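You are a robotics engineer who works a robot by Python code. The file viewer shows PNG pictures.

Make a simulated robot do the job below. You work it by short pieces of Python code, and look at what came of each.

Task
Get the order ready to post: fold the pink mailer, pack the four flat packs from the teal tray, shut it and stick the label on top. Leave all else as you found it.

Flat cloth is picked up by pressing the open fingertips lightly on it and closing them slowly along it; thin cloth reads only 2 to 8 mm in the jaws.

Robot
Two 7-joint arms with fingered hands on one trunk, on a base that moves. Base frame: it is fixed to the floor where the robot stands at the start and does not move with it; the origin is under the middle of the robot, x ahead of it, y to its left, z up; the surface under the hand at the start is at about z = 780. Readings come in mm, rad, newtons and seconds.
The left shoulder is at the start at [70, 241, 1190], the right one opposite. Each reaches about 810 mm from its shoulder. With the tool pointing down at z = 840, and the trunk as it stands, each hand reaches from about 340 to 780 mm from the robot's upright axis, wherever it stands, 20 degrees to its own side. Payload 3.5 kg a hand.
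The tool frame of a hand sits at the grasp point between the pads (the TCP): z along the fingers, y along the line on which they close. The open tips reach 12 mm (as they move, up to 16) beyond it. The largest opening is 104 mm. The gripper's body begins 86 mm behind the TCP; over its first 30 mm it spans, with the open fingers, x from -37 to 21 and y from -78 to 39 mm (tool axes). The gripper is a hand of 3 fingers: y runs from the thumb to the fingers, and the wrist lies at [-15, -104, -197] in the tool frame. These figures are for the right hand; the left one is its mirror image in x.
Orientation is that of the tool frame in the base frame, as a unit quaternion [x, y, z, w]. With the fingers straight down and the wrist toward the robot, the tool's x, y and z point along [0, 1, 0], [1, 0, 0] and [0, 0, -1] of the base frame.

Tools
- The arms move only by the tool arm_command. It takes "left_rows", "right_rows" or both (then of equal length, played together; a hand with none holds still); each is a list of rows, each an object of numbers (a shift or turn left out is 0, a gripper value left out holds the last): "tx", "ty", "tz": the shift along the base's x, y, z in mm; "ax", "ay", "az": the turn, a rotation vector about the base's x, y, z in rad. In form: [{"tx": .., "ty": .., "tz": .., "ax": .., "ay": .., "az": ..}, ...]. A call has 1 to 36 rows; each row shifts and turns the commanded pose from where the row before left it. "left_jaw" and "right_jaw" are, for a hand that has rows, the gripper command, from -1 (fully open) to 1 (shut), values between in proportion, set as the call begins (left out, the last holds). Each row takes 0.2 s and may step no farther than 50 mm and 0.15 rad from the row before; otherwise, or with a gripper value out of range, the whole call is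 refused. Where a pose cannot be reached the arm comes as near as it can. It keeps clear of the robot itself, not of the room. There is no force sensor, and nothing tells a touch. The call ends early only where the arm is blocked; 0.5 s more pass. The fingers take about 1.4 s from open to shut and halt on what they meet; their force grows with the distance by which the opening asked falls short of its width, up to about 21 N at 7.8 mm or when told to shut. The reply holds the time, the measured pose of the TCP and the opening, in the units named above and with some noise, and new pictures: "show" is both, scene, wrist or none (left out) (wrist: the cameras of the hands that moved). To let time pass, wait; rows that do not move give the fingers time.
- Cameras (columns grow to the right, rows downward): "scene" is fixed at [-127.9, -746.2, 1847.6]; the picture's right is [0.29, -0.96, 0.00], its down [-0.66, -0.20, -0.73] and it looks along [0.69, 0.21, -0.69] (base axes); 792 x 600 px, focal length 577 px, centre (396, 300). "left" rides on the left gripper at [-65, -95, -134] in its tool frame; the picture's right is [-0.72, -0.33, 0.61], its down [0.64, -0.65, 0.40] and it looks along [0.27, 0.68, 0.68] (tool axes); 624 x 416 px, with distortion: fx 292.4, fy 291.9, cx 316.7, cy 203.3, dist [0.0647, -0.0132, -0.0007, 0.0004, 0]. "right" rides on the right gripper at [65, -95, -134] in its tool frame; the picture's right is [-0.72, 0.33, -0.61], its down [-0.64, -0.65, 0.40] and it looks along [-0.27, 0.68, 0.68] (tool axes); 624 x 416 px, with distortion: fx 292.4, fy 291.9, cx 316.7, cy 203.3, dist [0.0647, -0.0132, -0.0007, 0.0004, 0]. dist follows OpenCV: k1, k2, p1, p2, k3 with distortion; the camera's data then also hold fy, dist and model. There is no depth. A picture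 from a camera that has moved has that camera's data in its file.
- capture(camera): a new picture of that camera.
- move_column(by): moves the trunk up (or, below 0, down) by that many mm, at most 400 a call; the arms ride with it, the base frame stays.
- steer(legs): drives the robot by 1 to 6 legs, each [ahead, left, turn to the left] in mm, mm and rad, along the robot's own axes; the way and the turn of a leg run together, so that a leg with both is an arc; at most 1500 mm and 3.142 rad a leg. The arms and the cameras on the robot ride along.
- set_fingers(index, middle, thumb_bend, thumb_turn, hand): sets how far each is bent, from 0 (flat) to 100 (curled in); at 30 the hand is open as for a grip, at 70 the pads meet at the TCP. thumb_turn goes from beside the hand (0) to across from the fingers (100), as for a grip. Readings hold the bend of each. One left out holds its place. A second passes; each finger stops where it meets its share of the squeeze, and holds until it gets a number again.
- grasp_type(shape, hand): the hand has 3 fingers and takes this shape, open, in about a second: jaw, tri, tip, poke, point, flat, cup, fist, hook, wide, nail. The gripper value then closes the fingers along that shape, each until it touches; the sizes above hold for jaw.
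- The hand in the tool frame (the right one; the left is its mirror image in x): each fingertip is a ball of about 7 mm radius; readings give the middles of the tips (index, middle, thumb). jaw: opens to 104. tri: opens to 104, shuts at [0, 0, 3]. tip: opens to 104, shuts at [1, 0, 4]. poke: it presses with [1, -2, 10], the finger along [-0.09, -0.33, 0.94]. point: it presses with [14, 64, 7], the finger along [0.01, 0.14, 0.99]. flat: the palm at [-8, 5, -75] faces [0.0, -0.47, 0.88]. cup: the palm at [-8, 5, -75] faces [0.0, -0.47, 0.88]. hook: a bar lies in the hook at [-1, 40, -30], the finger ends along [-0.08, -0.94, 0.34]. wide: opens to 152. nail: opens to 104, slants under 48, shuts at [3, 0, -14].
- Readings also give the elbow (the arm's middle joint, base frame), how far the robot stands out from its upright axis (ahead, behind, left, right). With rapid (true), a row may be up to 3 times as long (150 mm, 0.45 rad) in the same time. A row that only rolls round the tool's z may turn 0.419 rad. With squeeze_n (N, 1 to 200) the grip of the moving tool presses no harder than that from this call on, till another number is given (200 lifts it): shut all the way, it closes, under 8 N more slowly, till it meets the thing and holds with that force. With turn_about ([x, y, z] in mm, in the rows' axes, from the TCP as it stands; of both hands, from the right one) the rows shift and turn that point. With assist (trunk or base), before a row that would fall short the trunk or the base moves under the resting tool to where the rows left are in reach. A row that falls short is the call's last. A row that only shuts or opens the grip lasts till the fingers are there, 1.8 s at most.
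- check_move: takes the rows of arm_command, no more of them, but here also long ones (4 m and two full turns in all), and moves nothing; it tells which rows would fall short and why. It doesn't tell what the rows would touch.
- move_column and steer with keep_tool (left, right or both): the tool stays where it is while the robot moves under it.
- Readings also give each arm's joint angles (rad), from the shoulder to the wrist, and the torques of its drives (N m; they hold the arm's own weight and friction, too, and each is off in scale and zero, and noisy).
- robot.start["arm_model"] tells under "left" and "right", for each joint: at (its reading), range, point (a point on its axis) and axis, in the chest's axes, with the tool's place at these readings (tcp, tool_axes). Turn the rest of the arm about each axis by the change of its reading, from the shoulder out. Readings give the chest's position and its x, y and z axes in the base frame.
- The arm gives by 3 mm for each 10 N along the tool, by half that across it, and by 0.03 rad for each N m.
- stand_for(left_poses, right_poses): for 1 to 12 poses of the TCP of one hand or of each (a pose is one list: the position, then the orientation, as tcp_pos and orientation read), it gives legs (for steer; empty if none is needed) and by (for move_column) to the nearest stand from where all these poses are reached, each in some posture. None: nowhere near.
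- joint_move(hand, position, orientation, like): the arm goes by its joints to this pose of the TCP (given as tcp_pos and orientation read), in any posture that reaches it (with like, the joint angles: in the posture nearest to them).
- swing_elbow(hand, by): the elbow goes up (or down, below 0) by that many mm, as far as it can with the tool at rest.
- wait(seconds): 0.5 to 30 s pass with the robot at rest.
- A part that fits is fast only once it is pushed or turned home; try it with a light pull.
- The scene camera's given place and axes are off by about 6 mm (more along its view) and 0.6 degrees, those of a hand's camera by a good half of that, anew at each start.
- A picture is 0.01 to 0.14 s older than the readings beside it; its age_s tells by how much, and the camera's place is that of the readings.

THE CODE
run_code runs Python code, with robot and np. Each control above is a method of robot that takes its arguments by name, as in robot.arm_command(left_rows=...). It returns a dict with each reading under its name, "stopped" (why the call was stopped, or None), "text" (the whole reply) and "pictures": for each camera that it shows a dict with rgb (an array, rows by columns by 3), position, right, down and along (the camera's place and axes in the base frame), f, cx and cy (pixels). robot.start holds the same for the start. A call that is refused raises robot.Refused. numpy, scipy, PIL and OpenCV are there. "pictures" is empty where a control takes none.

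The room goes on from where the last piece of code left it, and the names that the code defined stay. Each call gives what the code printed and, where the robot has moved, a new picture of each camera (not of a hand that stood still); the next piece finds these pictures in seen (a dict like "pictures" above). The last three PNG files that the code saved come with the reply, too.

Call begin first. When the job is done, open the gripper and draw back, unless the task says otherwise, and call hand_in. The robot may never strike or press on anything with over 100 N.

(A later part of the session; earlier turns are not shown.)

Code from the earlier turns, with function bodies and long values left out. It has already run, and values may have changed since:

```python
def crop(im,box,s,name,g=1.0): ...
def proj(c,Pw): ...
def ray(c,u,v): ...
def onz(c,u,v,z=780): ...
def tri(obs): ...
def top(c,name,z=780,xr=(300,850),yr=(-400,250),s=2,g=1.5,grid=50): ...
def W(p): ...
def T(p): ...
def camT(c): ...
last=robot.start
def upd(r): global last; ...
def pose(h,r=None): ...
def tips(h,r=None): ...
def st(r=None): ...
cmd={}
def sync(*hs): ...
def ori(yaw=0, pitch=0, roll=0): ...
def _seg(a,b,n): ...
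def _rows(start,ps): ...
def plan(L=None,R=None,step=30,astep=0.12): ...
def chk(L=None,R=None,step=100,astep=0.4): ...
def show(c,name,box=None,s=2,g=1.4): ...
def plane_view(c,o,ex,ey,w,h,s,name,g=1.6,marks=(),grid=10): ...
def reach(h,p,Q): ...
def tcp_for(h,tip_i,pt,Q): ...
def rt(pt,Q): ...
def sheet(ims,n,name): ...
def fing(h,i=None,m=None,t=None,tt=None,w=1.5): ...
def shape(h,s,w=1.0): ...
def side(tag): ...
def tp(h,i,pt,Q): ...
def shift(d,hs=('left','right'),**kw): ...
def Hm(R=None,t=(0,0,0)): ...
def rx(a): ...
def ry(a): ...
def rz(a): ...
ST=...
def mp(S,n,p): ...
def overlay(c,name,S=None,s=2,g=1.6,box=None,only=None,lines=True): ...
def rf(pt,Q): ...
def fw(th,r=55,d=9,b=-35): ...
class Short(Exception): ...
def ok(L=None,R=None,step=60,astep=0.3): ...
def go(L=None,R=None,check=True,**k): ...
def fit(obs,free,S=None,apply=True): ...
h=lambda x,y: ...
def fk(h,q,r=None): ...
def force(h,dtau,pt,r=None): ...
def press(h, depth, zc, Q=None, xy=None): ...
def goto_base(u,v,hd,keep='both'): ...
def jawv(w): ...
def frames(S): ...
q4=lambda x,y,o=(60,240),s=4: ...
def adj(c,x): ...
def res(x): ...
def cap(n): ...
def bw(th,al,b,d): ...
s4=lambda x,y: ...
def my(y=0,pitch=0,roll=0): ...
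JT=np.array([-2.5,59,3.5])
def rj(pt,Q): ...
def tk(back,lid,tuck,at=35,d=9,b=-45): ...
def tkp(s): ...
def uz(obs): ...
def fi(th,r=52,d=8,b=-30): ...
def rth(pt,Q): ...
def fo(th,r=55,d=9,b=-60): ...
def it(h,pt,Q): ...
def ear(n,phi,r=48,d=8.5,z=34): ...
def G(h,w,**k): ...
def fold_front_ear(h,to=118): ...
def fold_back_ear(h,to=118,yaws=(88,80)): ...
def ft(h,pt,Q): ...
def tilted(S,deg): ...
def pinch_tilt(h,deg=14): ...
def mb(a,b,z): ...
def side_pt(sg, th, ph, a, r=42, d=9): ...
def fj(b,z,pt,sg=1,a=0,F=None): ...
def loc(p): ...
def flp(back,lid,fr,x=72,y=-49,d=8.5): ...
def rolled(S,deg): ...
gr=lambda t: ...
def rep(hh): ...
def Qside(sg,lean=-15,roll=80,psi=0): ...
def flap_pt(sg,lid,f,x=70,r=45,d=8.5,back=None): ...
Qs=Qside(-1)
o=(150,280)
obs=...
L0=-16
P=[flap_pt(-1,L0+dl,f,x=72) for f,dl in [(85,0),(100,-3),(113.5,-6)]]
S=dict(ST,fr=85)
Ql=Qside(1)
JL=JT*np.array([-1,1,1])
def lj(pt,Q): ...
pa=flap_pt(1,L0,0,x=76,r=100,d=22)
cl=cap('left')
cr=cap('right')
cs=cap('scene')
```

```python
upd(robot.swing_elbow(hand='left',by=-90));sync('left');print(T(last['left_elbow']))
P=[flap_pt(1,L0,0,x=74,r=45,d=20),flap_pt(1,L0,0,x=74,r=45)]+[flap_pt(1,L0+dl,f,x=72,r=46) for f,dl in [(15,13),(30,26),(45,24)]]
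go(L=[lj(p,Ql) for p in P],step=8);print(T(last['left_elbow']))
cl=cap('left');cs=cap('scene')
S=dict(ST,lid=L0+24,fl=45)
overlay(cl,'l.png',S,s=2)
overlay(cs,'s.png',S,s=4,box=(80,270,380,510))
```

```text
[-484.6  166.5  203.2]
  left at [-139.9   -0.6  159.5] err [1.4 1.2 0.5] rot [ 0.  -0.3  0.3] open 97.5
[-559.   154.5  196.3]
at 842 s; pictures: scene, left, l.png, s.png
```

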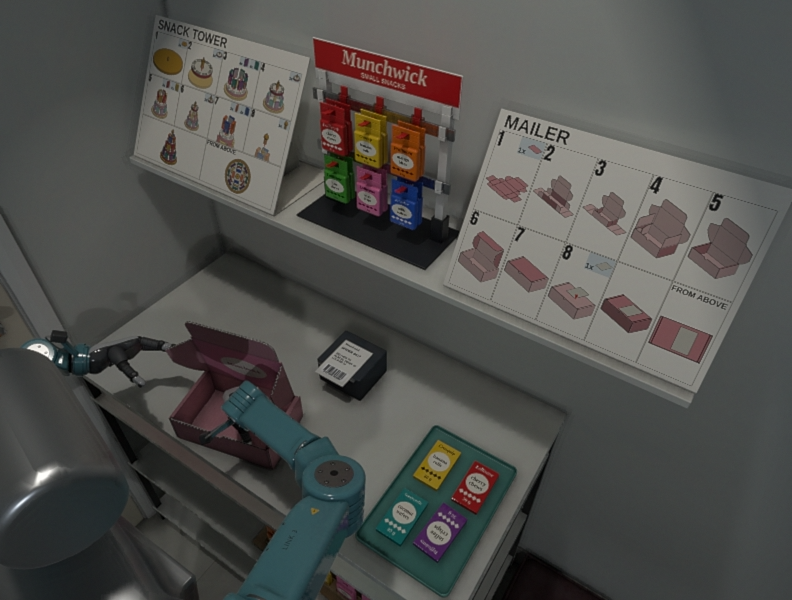

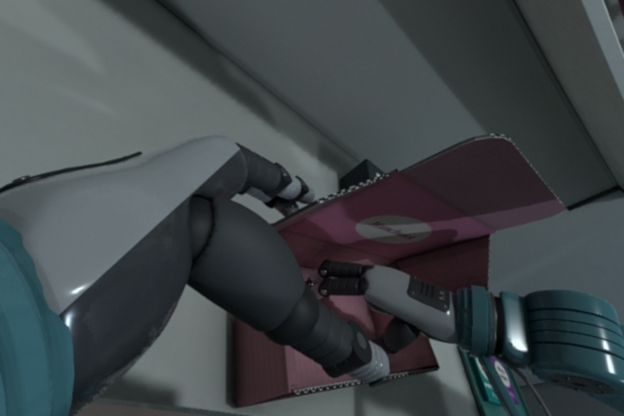

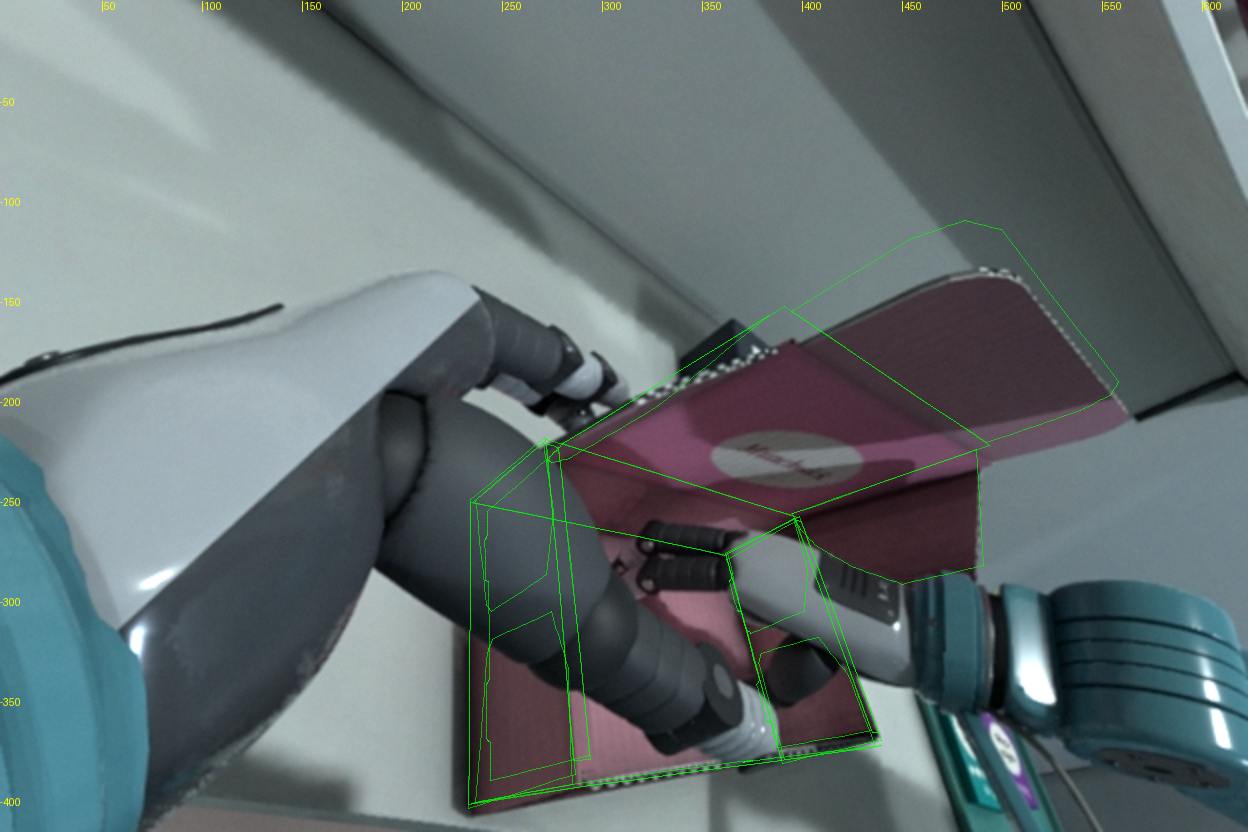

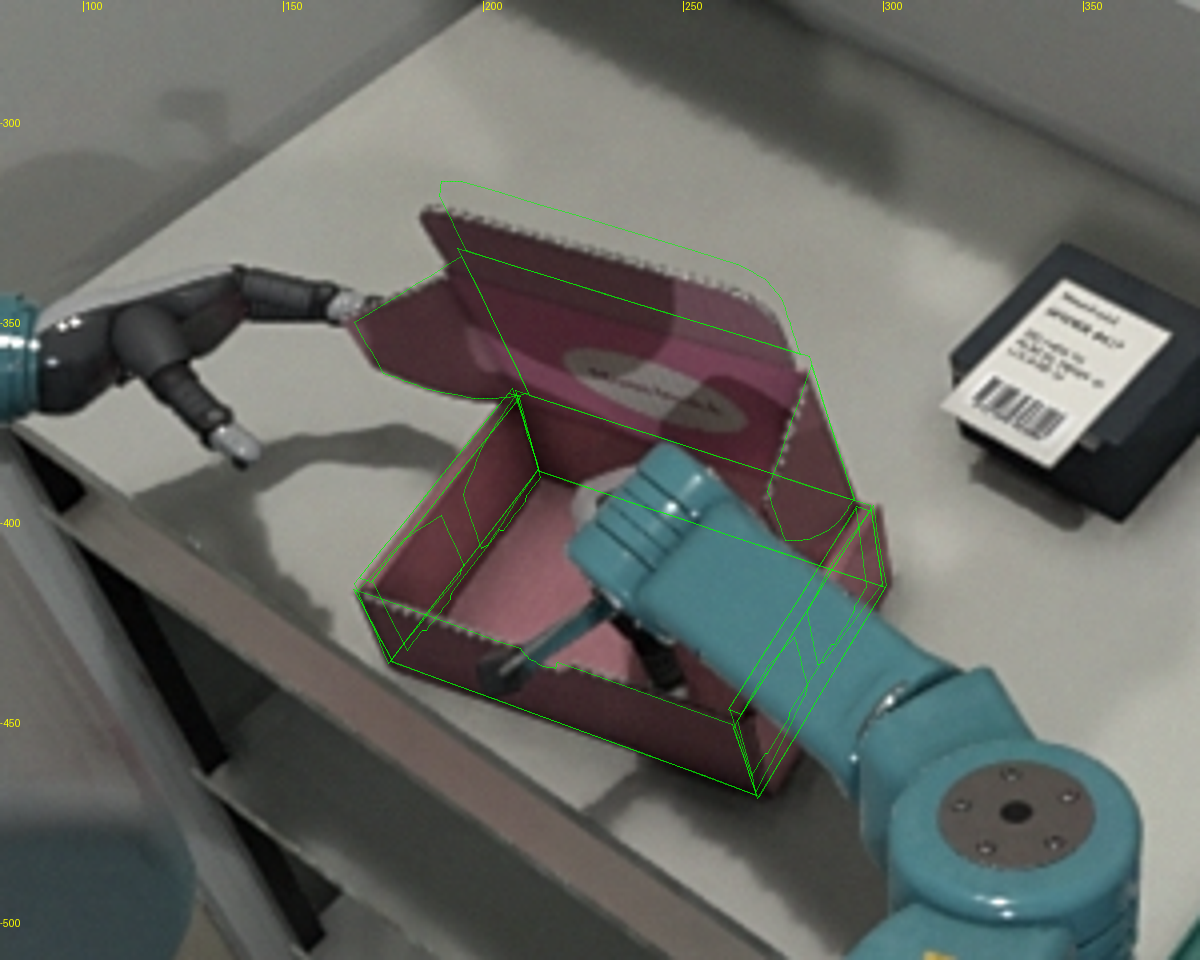

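```python
P=[flap_pt(1,L0+dl,f,x=72,r=46) for f,dl in [(55,26),(70,21),(85,15),(100,10),(111,6)]]
go(L=[lj(p,Ql) for p in P],step=7);upd(robot.wait(seconds=5))
c0=cap('left');overlay(c0,'l0.png',dict(ST,lid=L0+6,fl=111),s=1.5)
go(L=lj(flap_pt(1,L0+10,80,x=72,d=30),Ql),step=10)
cl=cap('left');cs=cap('scene');cr=cap('right')
S=dict(ST,lid=L0+10,fl=85)
overlay(cl,'l.png',S,s=4,box=(240,90,540,330))
overlay(cs,'s.png',S,s=4,box=(80,270,380,510))
```

```text
left at [-127.5  -46.8  170.2] err [0.1 0.3 0. ] rot [ 0.1 -0.2  0.2] open 96.8
  left at [-134.9   -1.1  168.5] err [1.2 0.8 1.5] rot [-0.1 -0.6 -0.2] open 96.5
at 855 s; pictures: scene, left, l0.png, l.png, s.png
```

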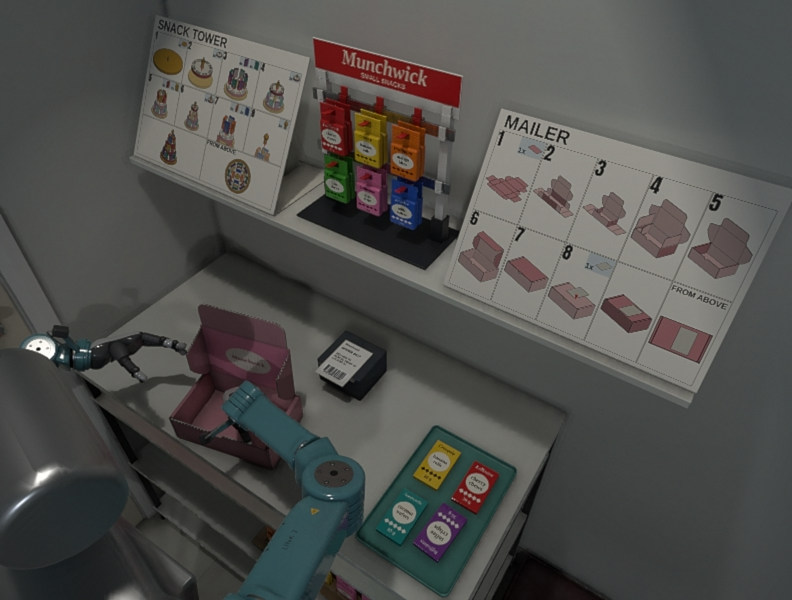

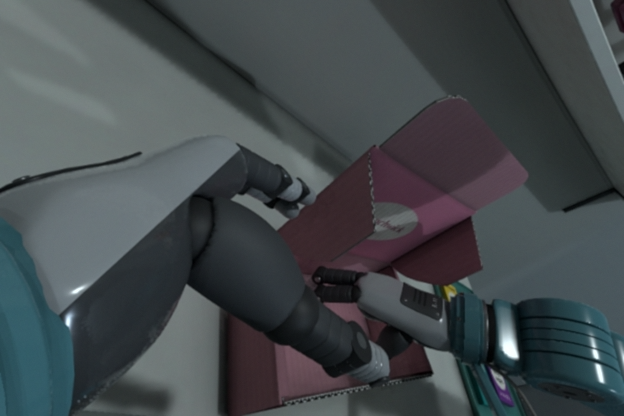

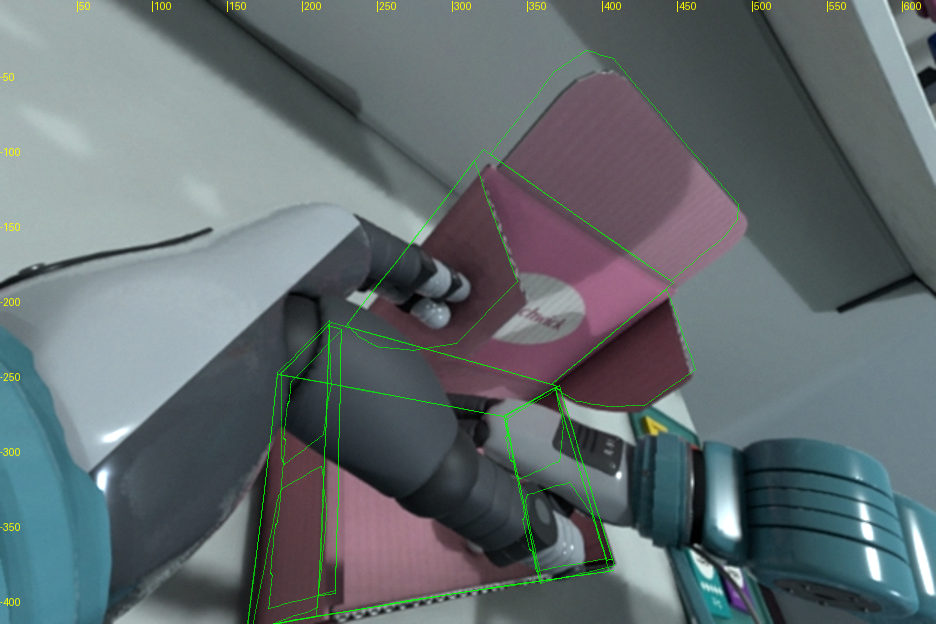

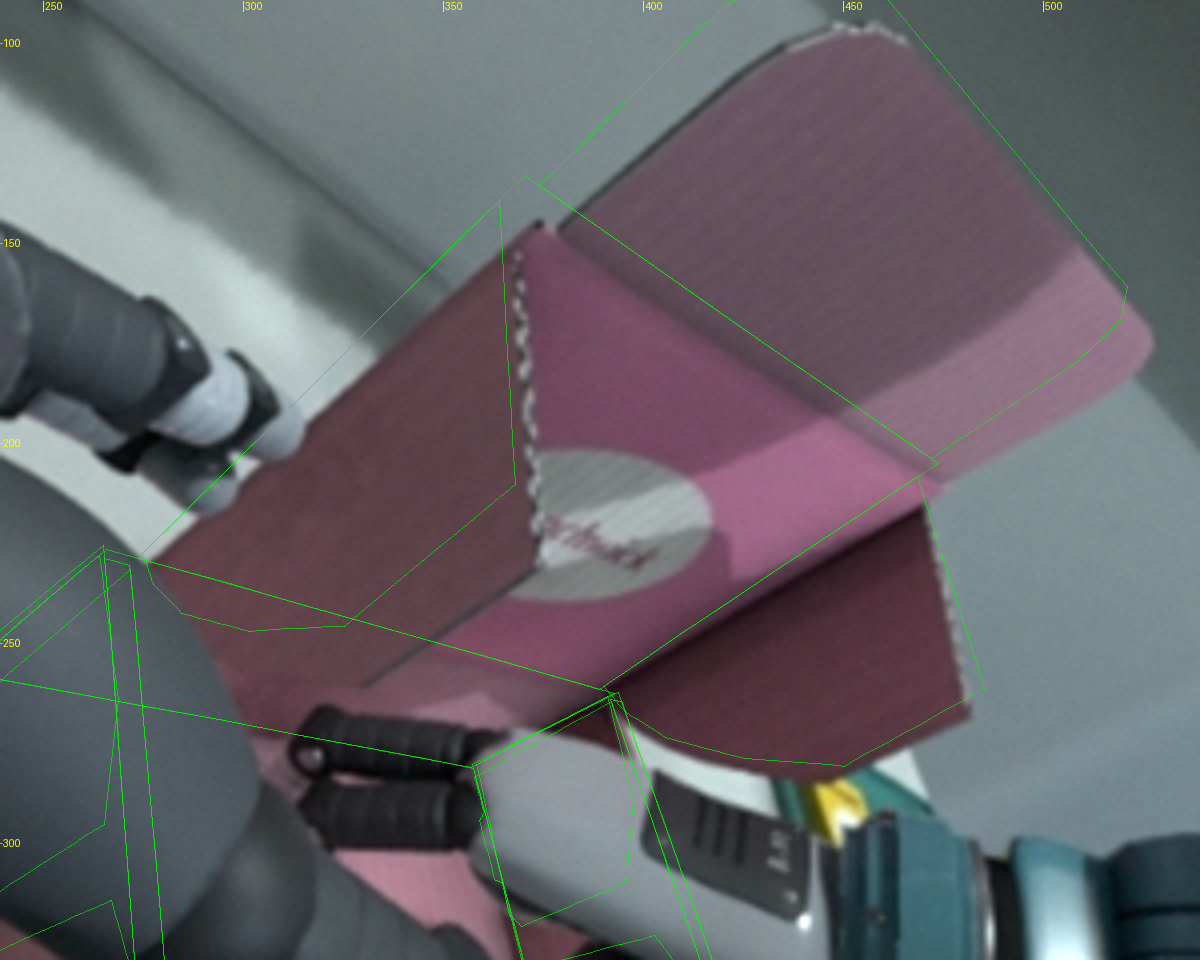

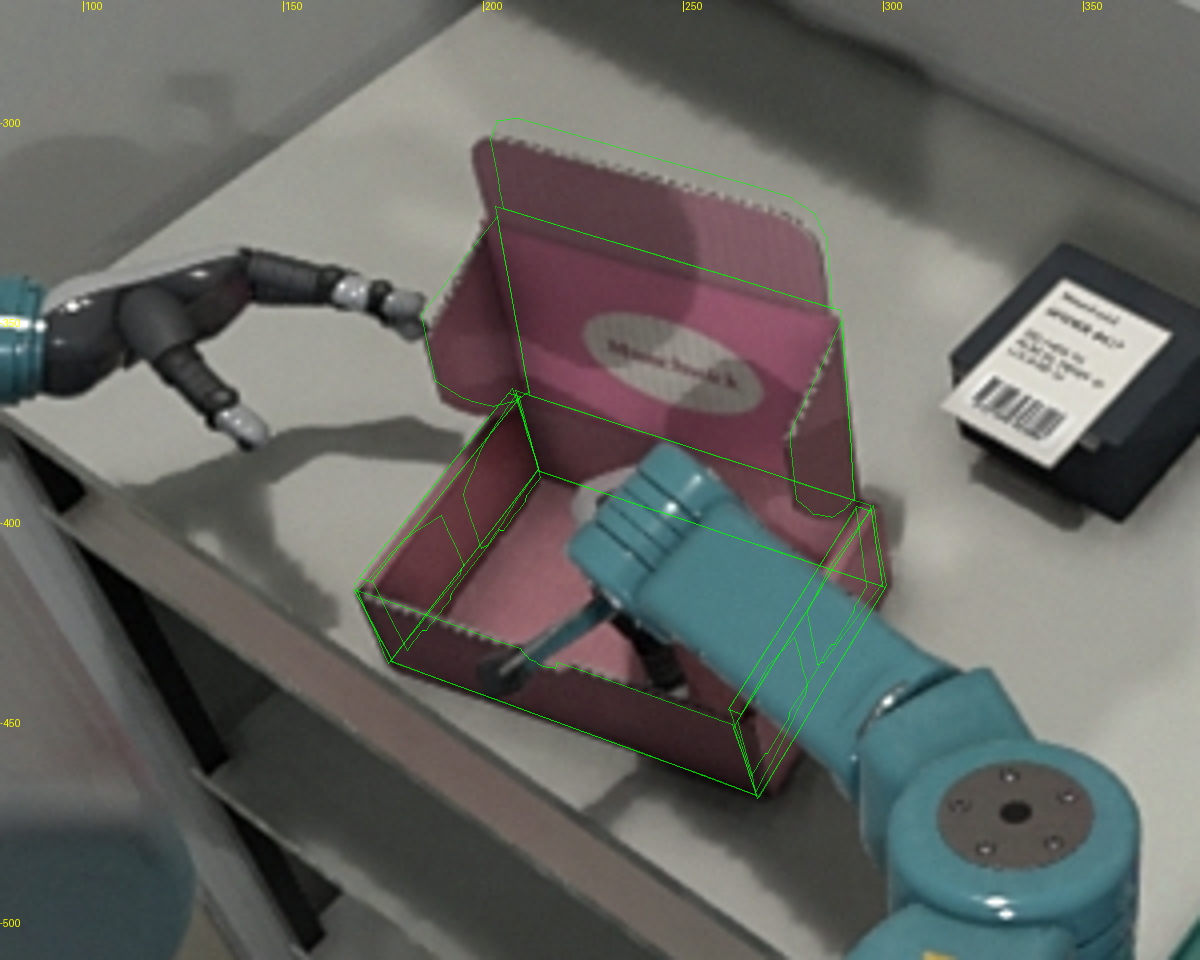

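```python
o=(80,270);o2=(240,90)
obs=[(cl,'fl',(107,62),q4(541,567,o2,4)),(cl,'fl',(61,62),q4(362,687,o2,4)),(cl,'fl',(128,0),q4(515,245,o2,4)),(cl,'lid',(137,102),q4(541,222,o2,4)),(cl,'lid',(137,-102),q4(945,488,o2,4)),(cl,'fr',(107,-62),q4(970,716,o2,4)),
(cs,'fl',(107,62),q4(428,338,o,4)),(cs,'fl',(61,62),q4(441,398,o,4)),(cs,'lid',(137,102),q4(482,222,o,4)),(cs,'lid',(137,-102),q4(841,316,o,4)),(cs,'fr',(107,-62),q4(786,440,o,4))]
fit(obs,['lid','fl','fr'],S=dict(ST,fl=85),apply=False)
f=fit(obs,['lid','fl','fr','u','v'],S=dict(ST,fl=85),apply=False)
overlay(cr,'r.png',dict(ST,**f),s=2)
```

```text
{'lid': -0.7, 'fl': 93.2, 'fr': 94.7} res [ 0.  -1.7  0.4 -3.3  0.7 -1.7  3.1 -3.4  5.7  0.9  0.7  2.1 -0.6  0.5  1.   0.7 -0.4 -1.1 -3.1  2.  -5.5  2.3]
{'lid': -1.4, 'fl': 92.5, 'fr': 96.5, 'u': -92.1, 'v': -138.2} res [ 0.3 -1.9  0.6 -2.7  0.8 -1.4  3.2 -3.3  5.7  1.   0.6  1.7 -1.   0.3  0.4  0.7 -0.4 -1.  -3.   2.  -6.4  1.8]
at 855 s; pictures: r.png
```

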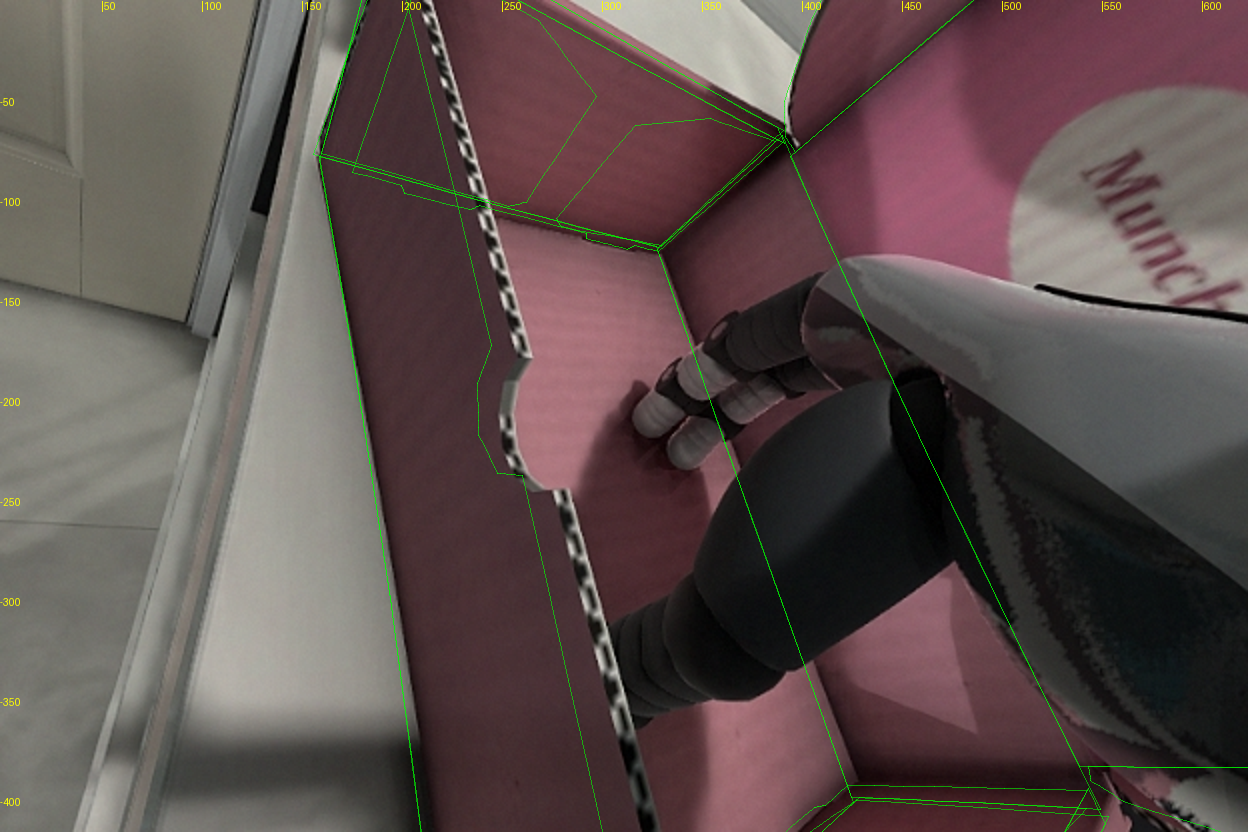

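```python
ST.update(lid=-1.5,fl=91,fr=88,front=89)
def tk(lid,tuck,pitch,r=46,b=55): return (mp(dict(ST,lid=lid,tuck=tuck),'tuck',(r,b,0)),my(0,pitch=pitch))
w=tk(-1.5,0,12);print(loc(w[0]),reach('left',*w))
up=(w[0]+[-3,0,50],w[1])
go(L=[(cmd['left'][0]+[-20,20,60],None),(mb(10,150,290),my(-10,pitch=10,roll=-30)),up],step=25)
go(L=up,lj=jawv(40));upd(robot.wait(seconds=1))
go(L=w,step=12)
print(T(last['left_elbow']))
cl=cap('left');cs=cap('scene')
overlay(cl,'l.png',ST,s=2)
overlay(cs,'s.png',ST,s=4,box=(80,250,380,490))
print(ok(L=[tk(*s) for s in [(10,8,17),(8,20,25),(0,35,30),(-12,50,33),(-25,65,35),(-38,80,37),(-55,95,37)]]))
```

```text
[ 78.6  55.  253.3] (340, array([-168.1,  -83. ,  424.4]))
  left at [-28.  -66.  304.2] err [0.5 1.2 0.9] rot [-0.2  0.2 -0.4] open 96.5
  left at [-28.1 -66.3 304.3] err [0.4 0.9 1. ] rot [-0.3  0.2 -0.6] open 39.2
  left at [-23.4 -67.6 253.1] err [ 2.1 -0.4 -0.2] rot [-0.2  0.3 -0.6] open 39.3
[-338.7  122.2  515.8]
[]
at 866 s; pictures: scene, left, l.png, s.png
```

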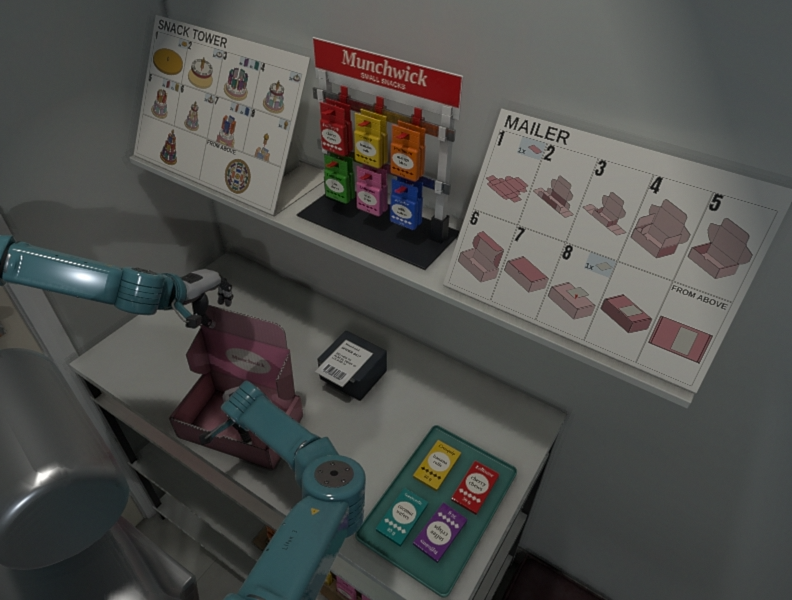

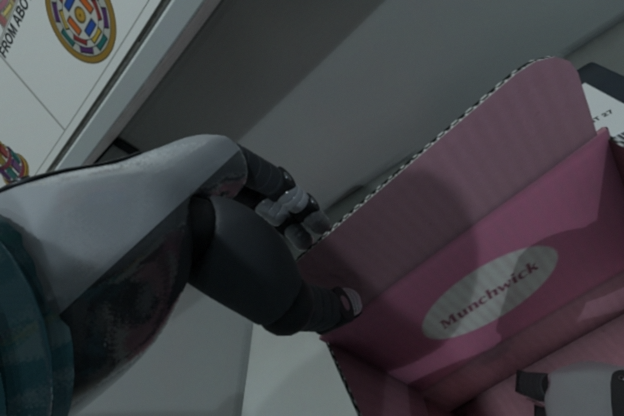

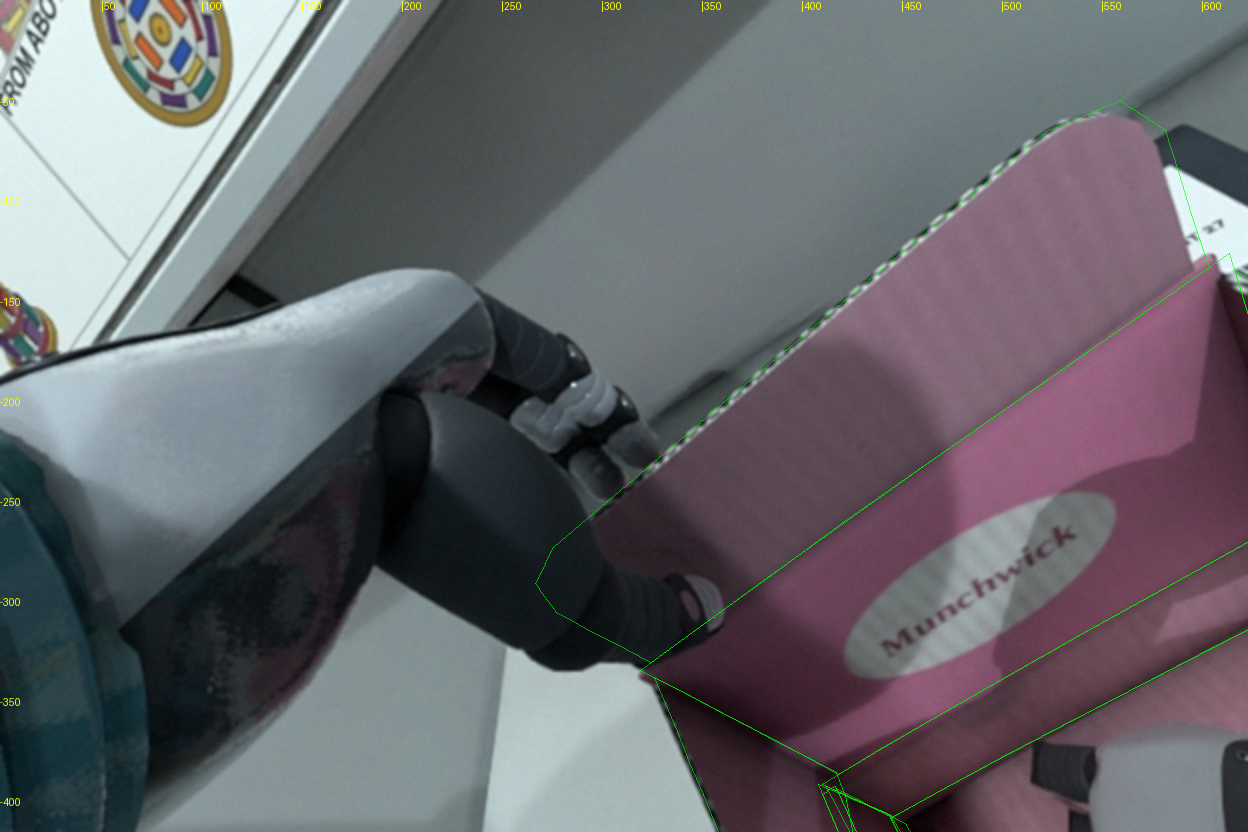

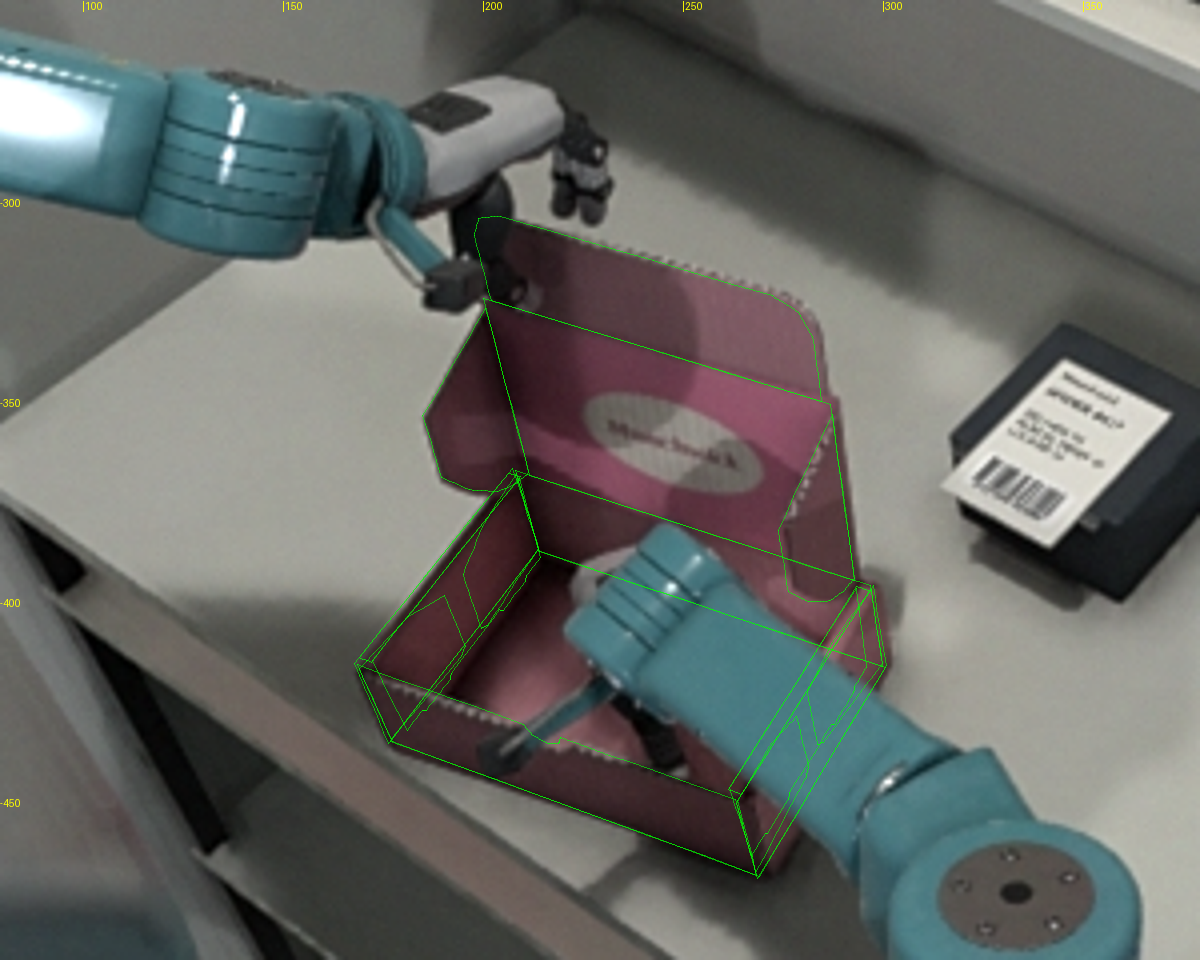

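```python
def tk(lid,tuck,pitch,r=45,b=55):
    Q=my(0,pitch=pitch);return (mp(dict(ST,lid=lid,tuck=tuck),'tuck',(r,b,0))-Q.apply([0,0,3.5]),Q)
go(L=tk(-1.5,0,12),lj=1);upd(robot.wait(seconds=1));print(last['left_opening'])
go(L=[tk(*s) for s in [(10,8,18),(8,21,26),(0,36,31),(-12,51,34)]],step=6,astep=0.05)
cl=cap('left');cs=cap('scene')
S=dict(ST,lid=-12,tuck=51)
overlay(cl,'l.png',S,s=2)
overlay(cs,'s.png',S,s=4,box=(80,250,380,490))
```

```text
left at [-25.3 -66.9 257.7] err [0.9 0.5 2. ] rot [-0.3  0.2 -0.6] open 26.0
0.0
  left at [-31.8 -68.1 252. ] err [0.7 0.7 9.6] rot [-0.1 -0.2 -0.5] open 0.0
at 872 s; pictures: scene, left, l.png, s.png
```

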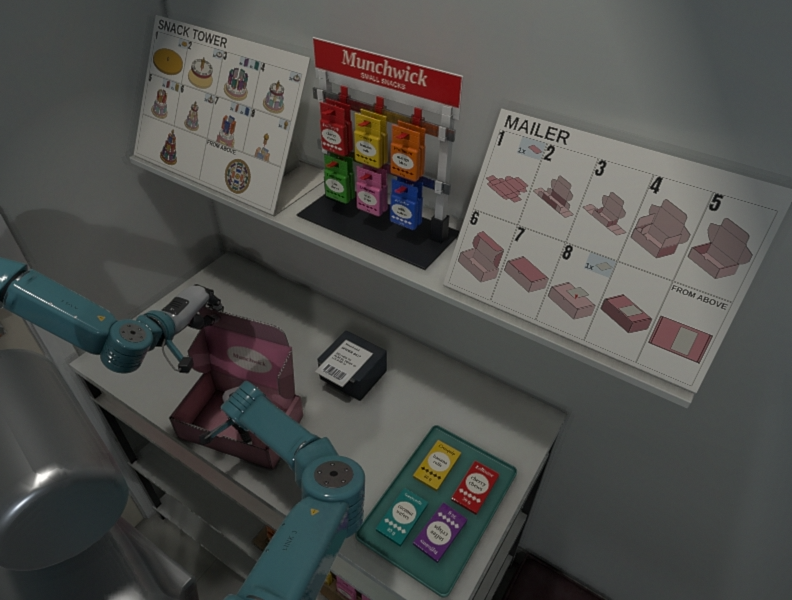

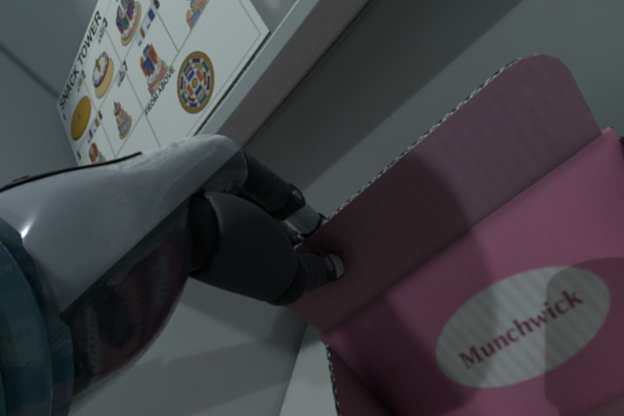

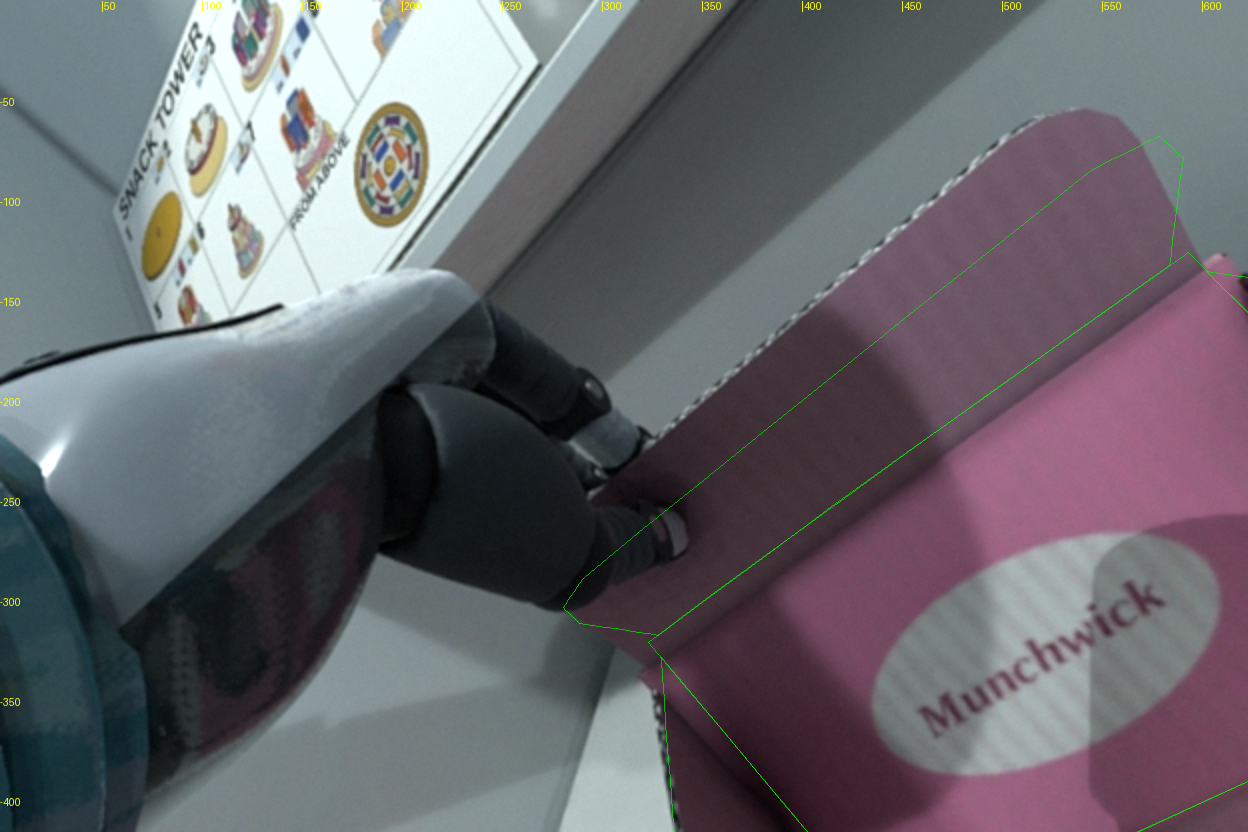

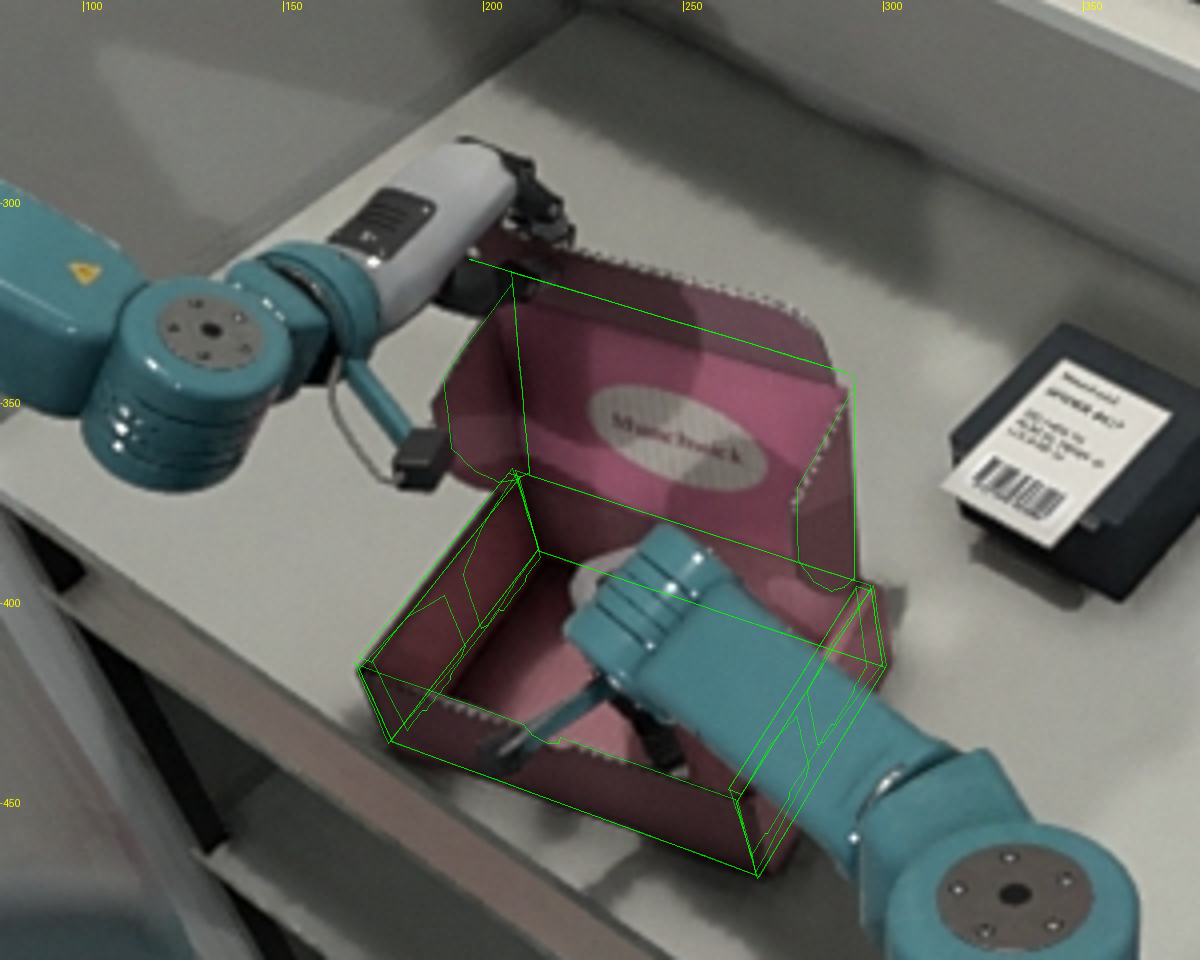

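```python
go(L=[tk(*s) for s in [(-3,52,38),(-8,65,42)]],step=5,astep=0.05)
print(last['left_bend'])
cl=cap('left');cs=cap('scene')
S=dict(ST,lid=-8,tuck=65)
overlay(cl,'l.png',S,s=2)
overlay(cs,'s.png',S,s=4,box=(80,250,380,490))
```

```text
left at [-49.7 -73.  242.9] err [ 1.6 -0.2  9.3] rot [-0.2 -1.  -0.4] open 0.0
[68.0, 69.0, 71.0, 100.0]
at 874 s; pictures: scene, left, l.png, s.png
```

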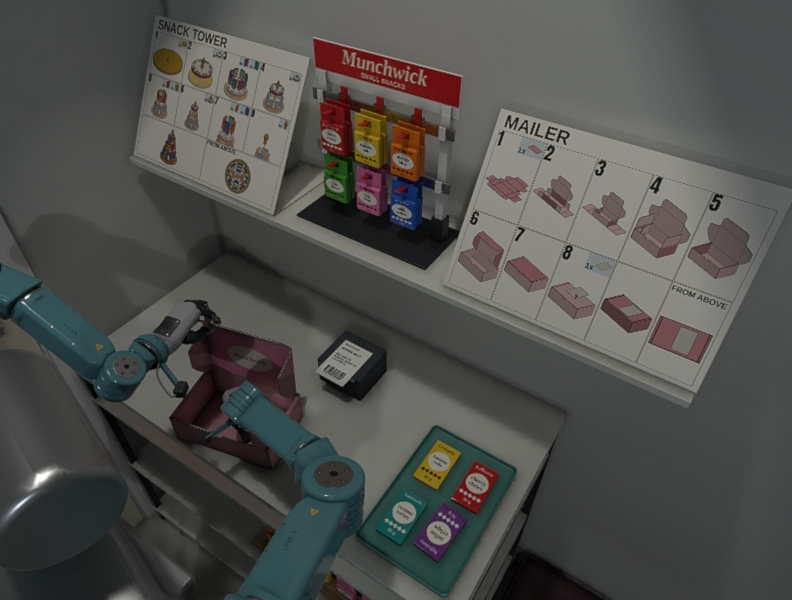

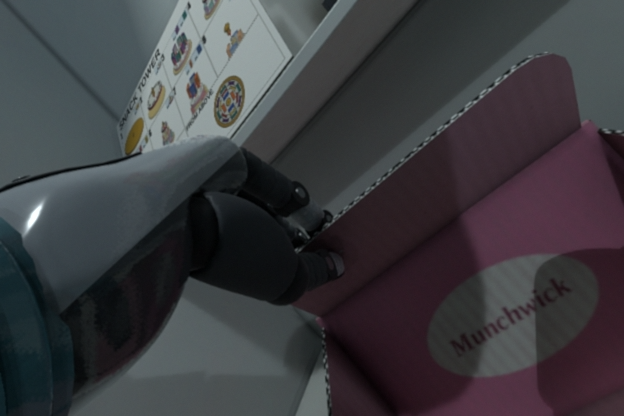

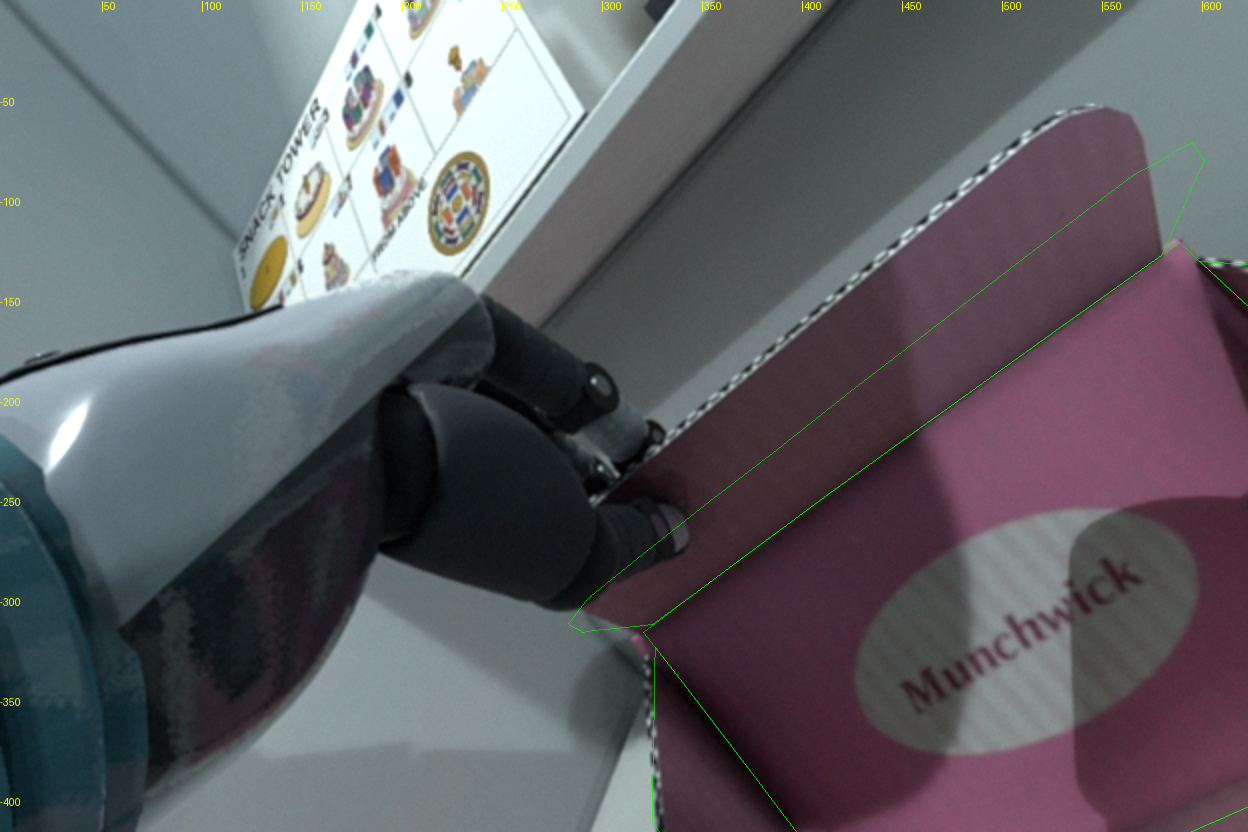

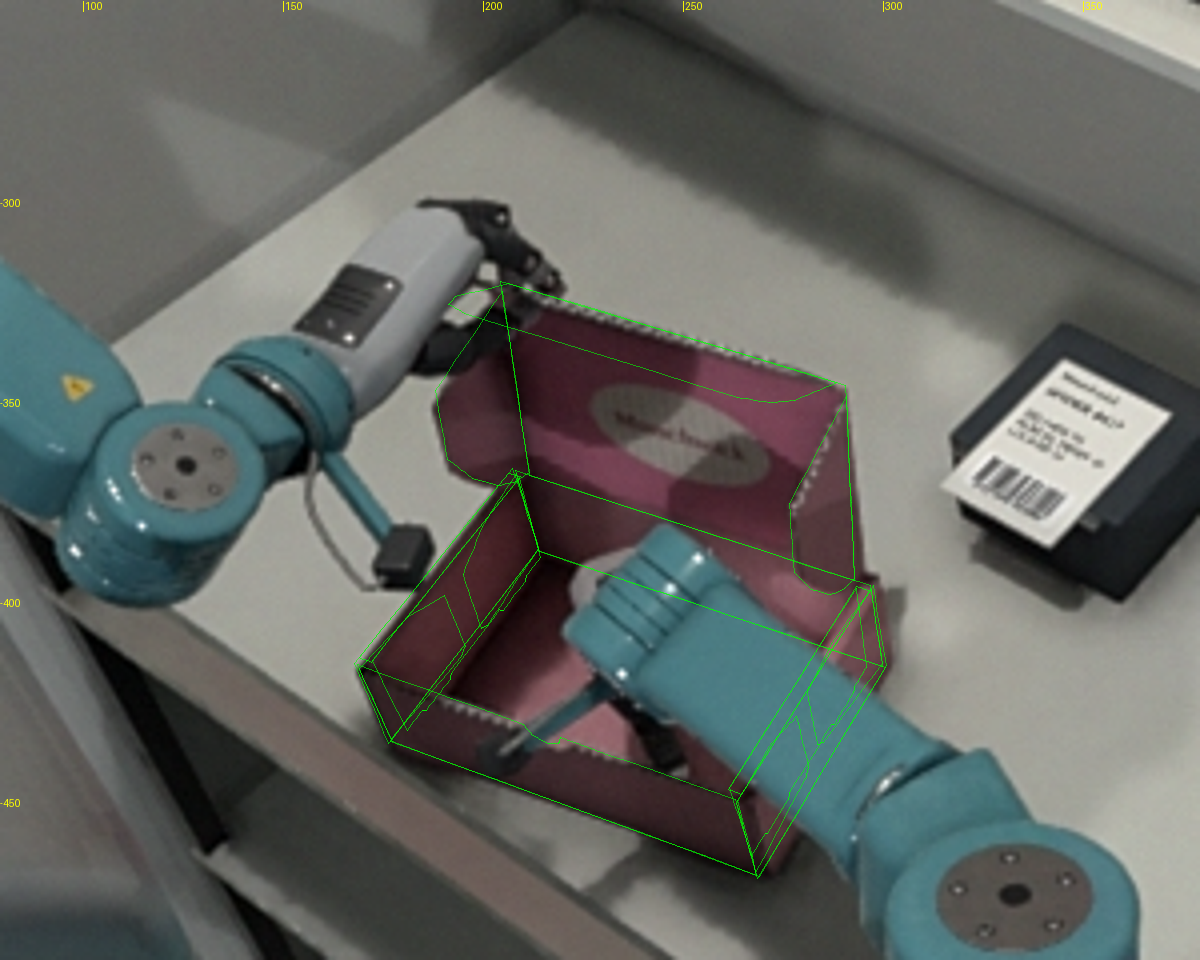

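```python
go(L=[tk(*s) for s in [(-20,80,44),(-36,92,42),(-54,100,36)]],step=6,astep=0.05)
print(last['left_bend'])
cl=cap('left');cs=cap('scene')
S=dict(ST,lid=-52,tuck=88)
overlay(cl,'l.png',S,s=2)
overlay(cs,'s.png',S,s=4,box=(100,250,400,490))
```

```text
left at [ 44.1 -50.7 189.9] err [2.3 1.9 5.3] rot [ 0.1 -0.3  0.2] open 0.0
[69.0, 70.0, 71.0, 100.0]
at 879 s; pictures: scene, left, l.png, s.png
```

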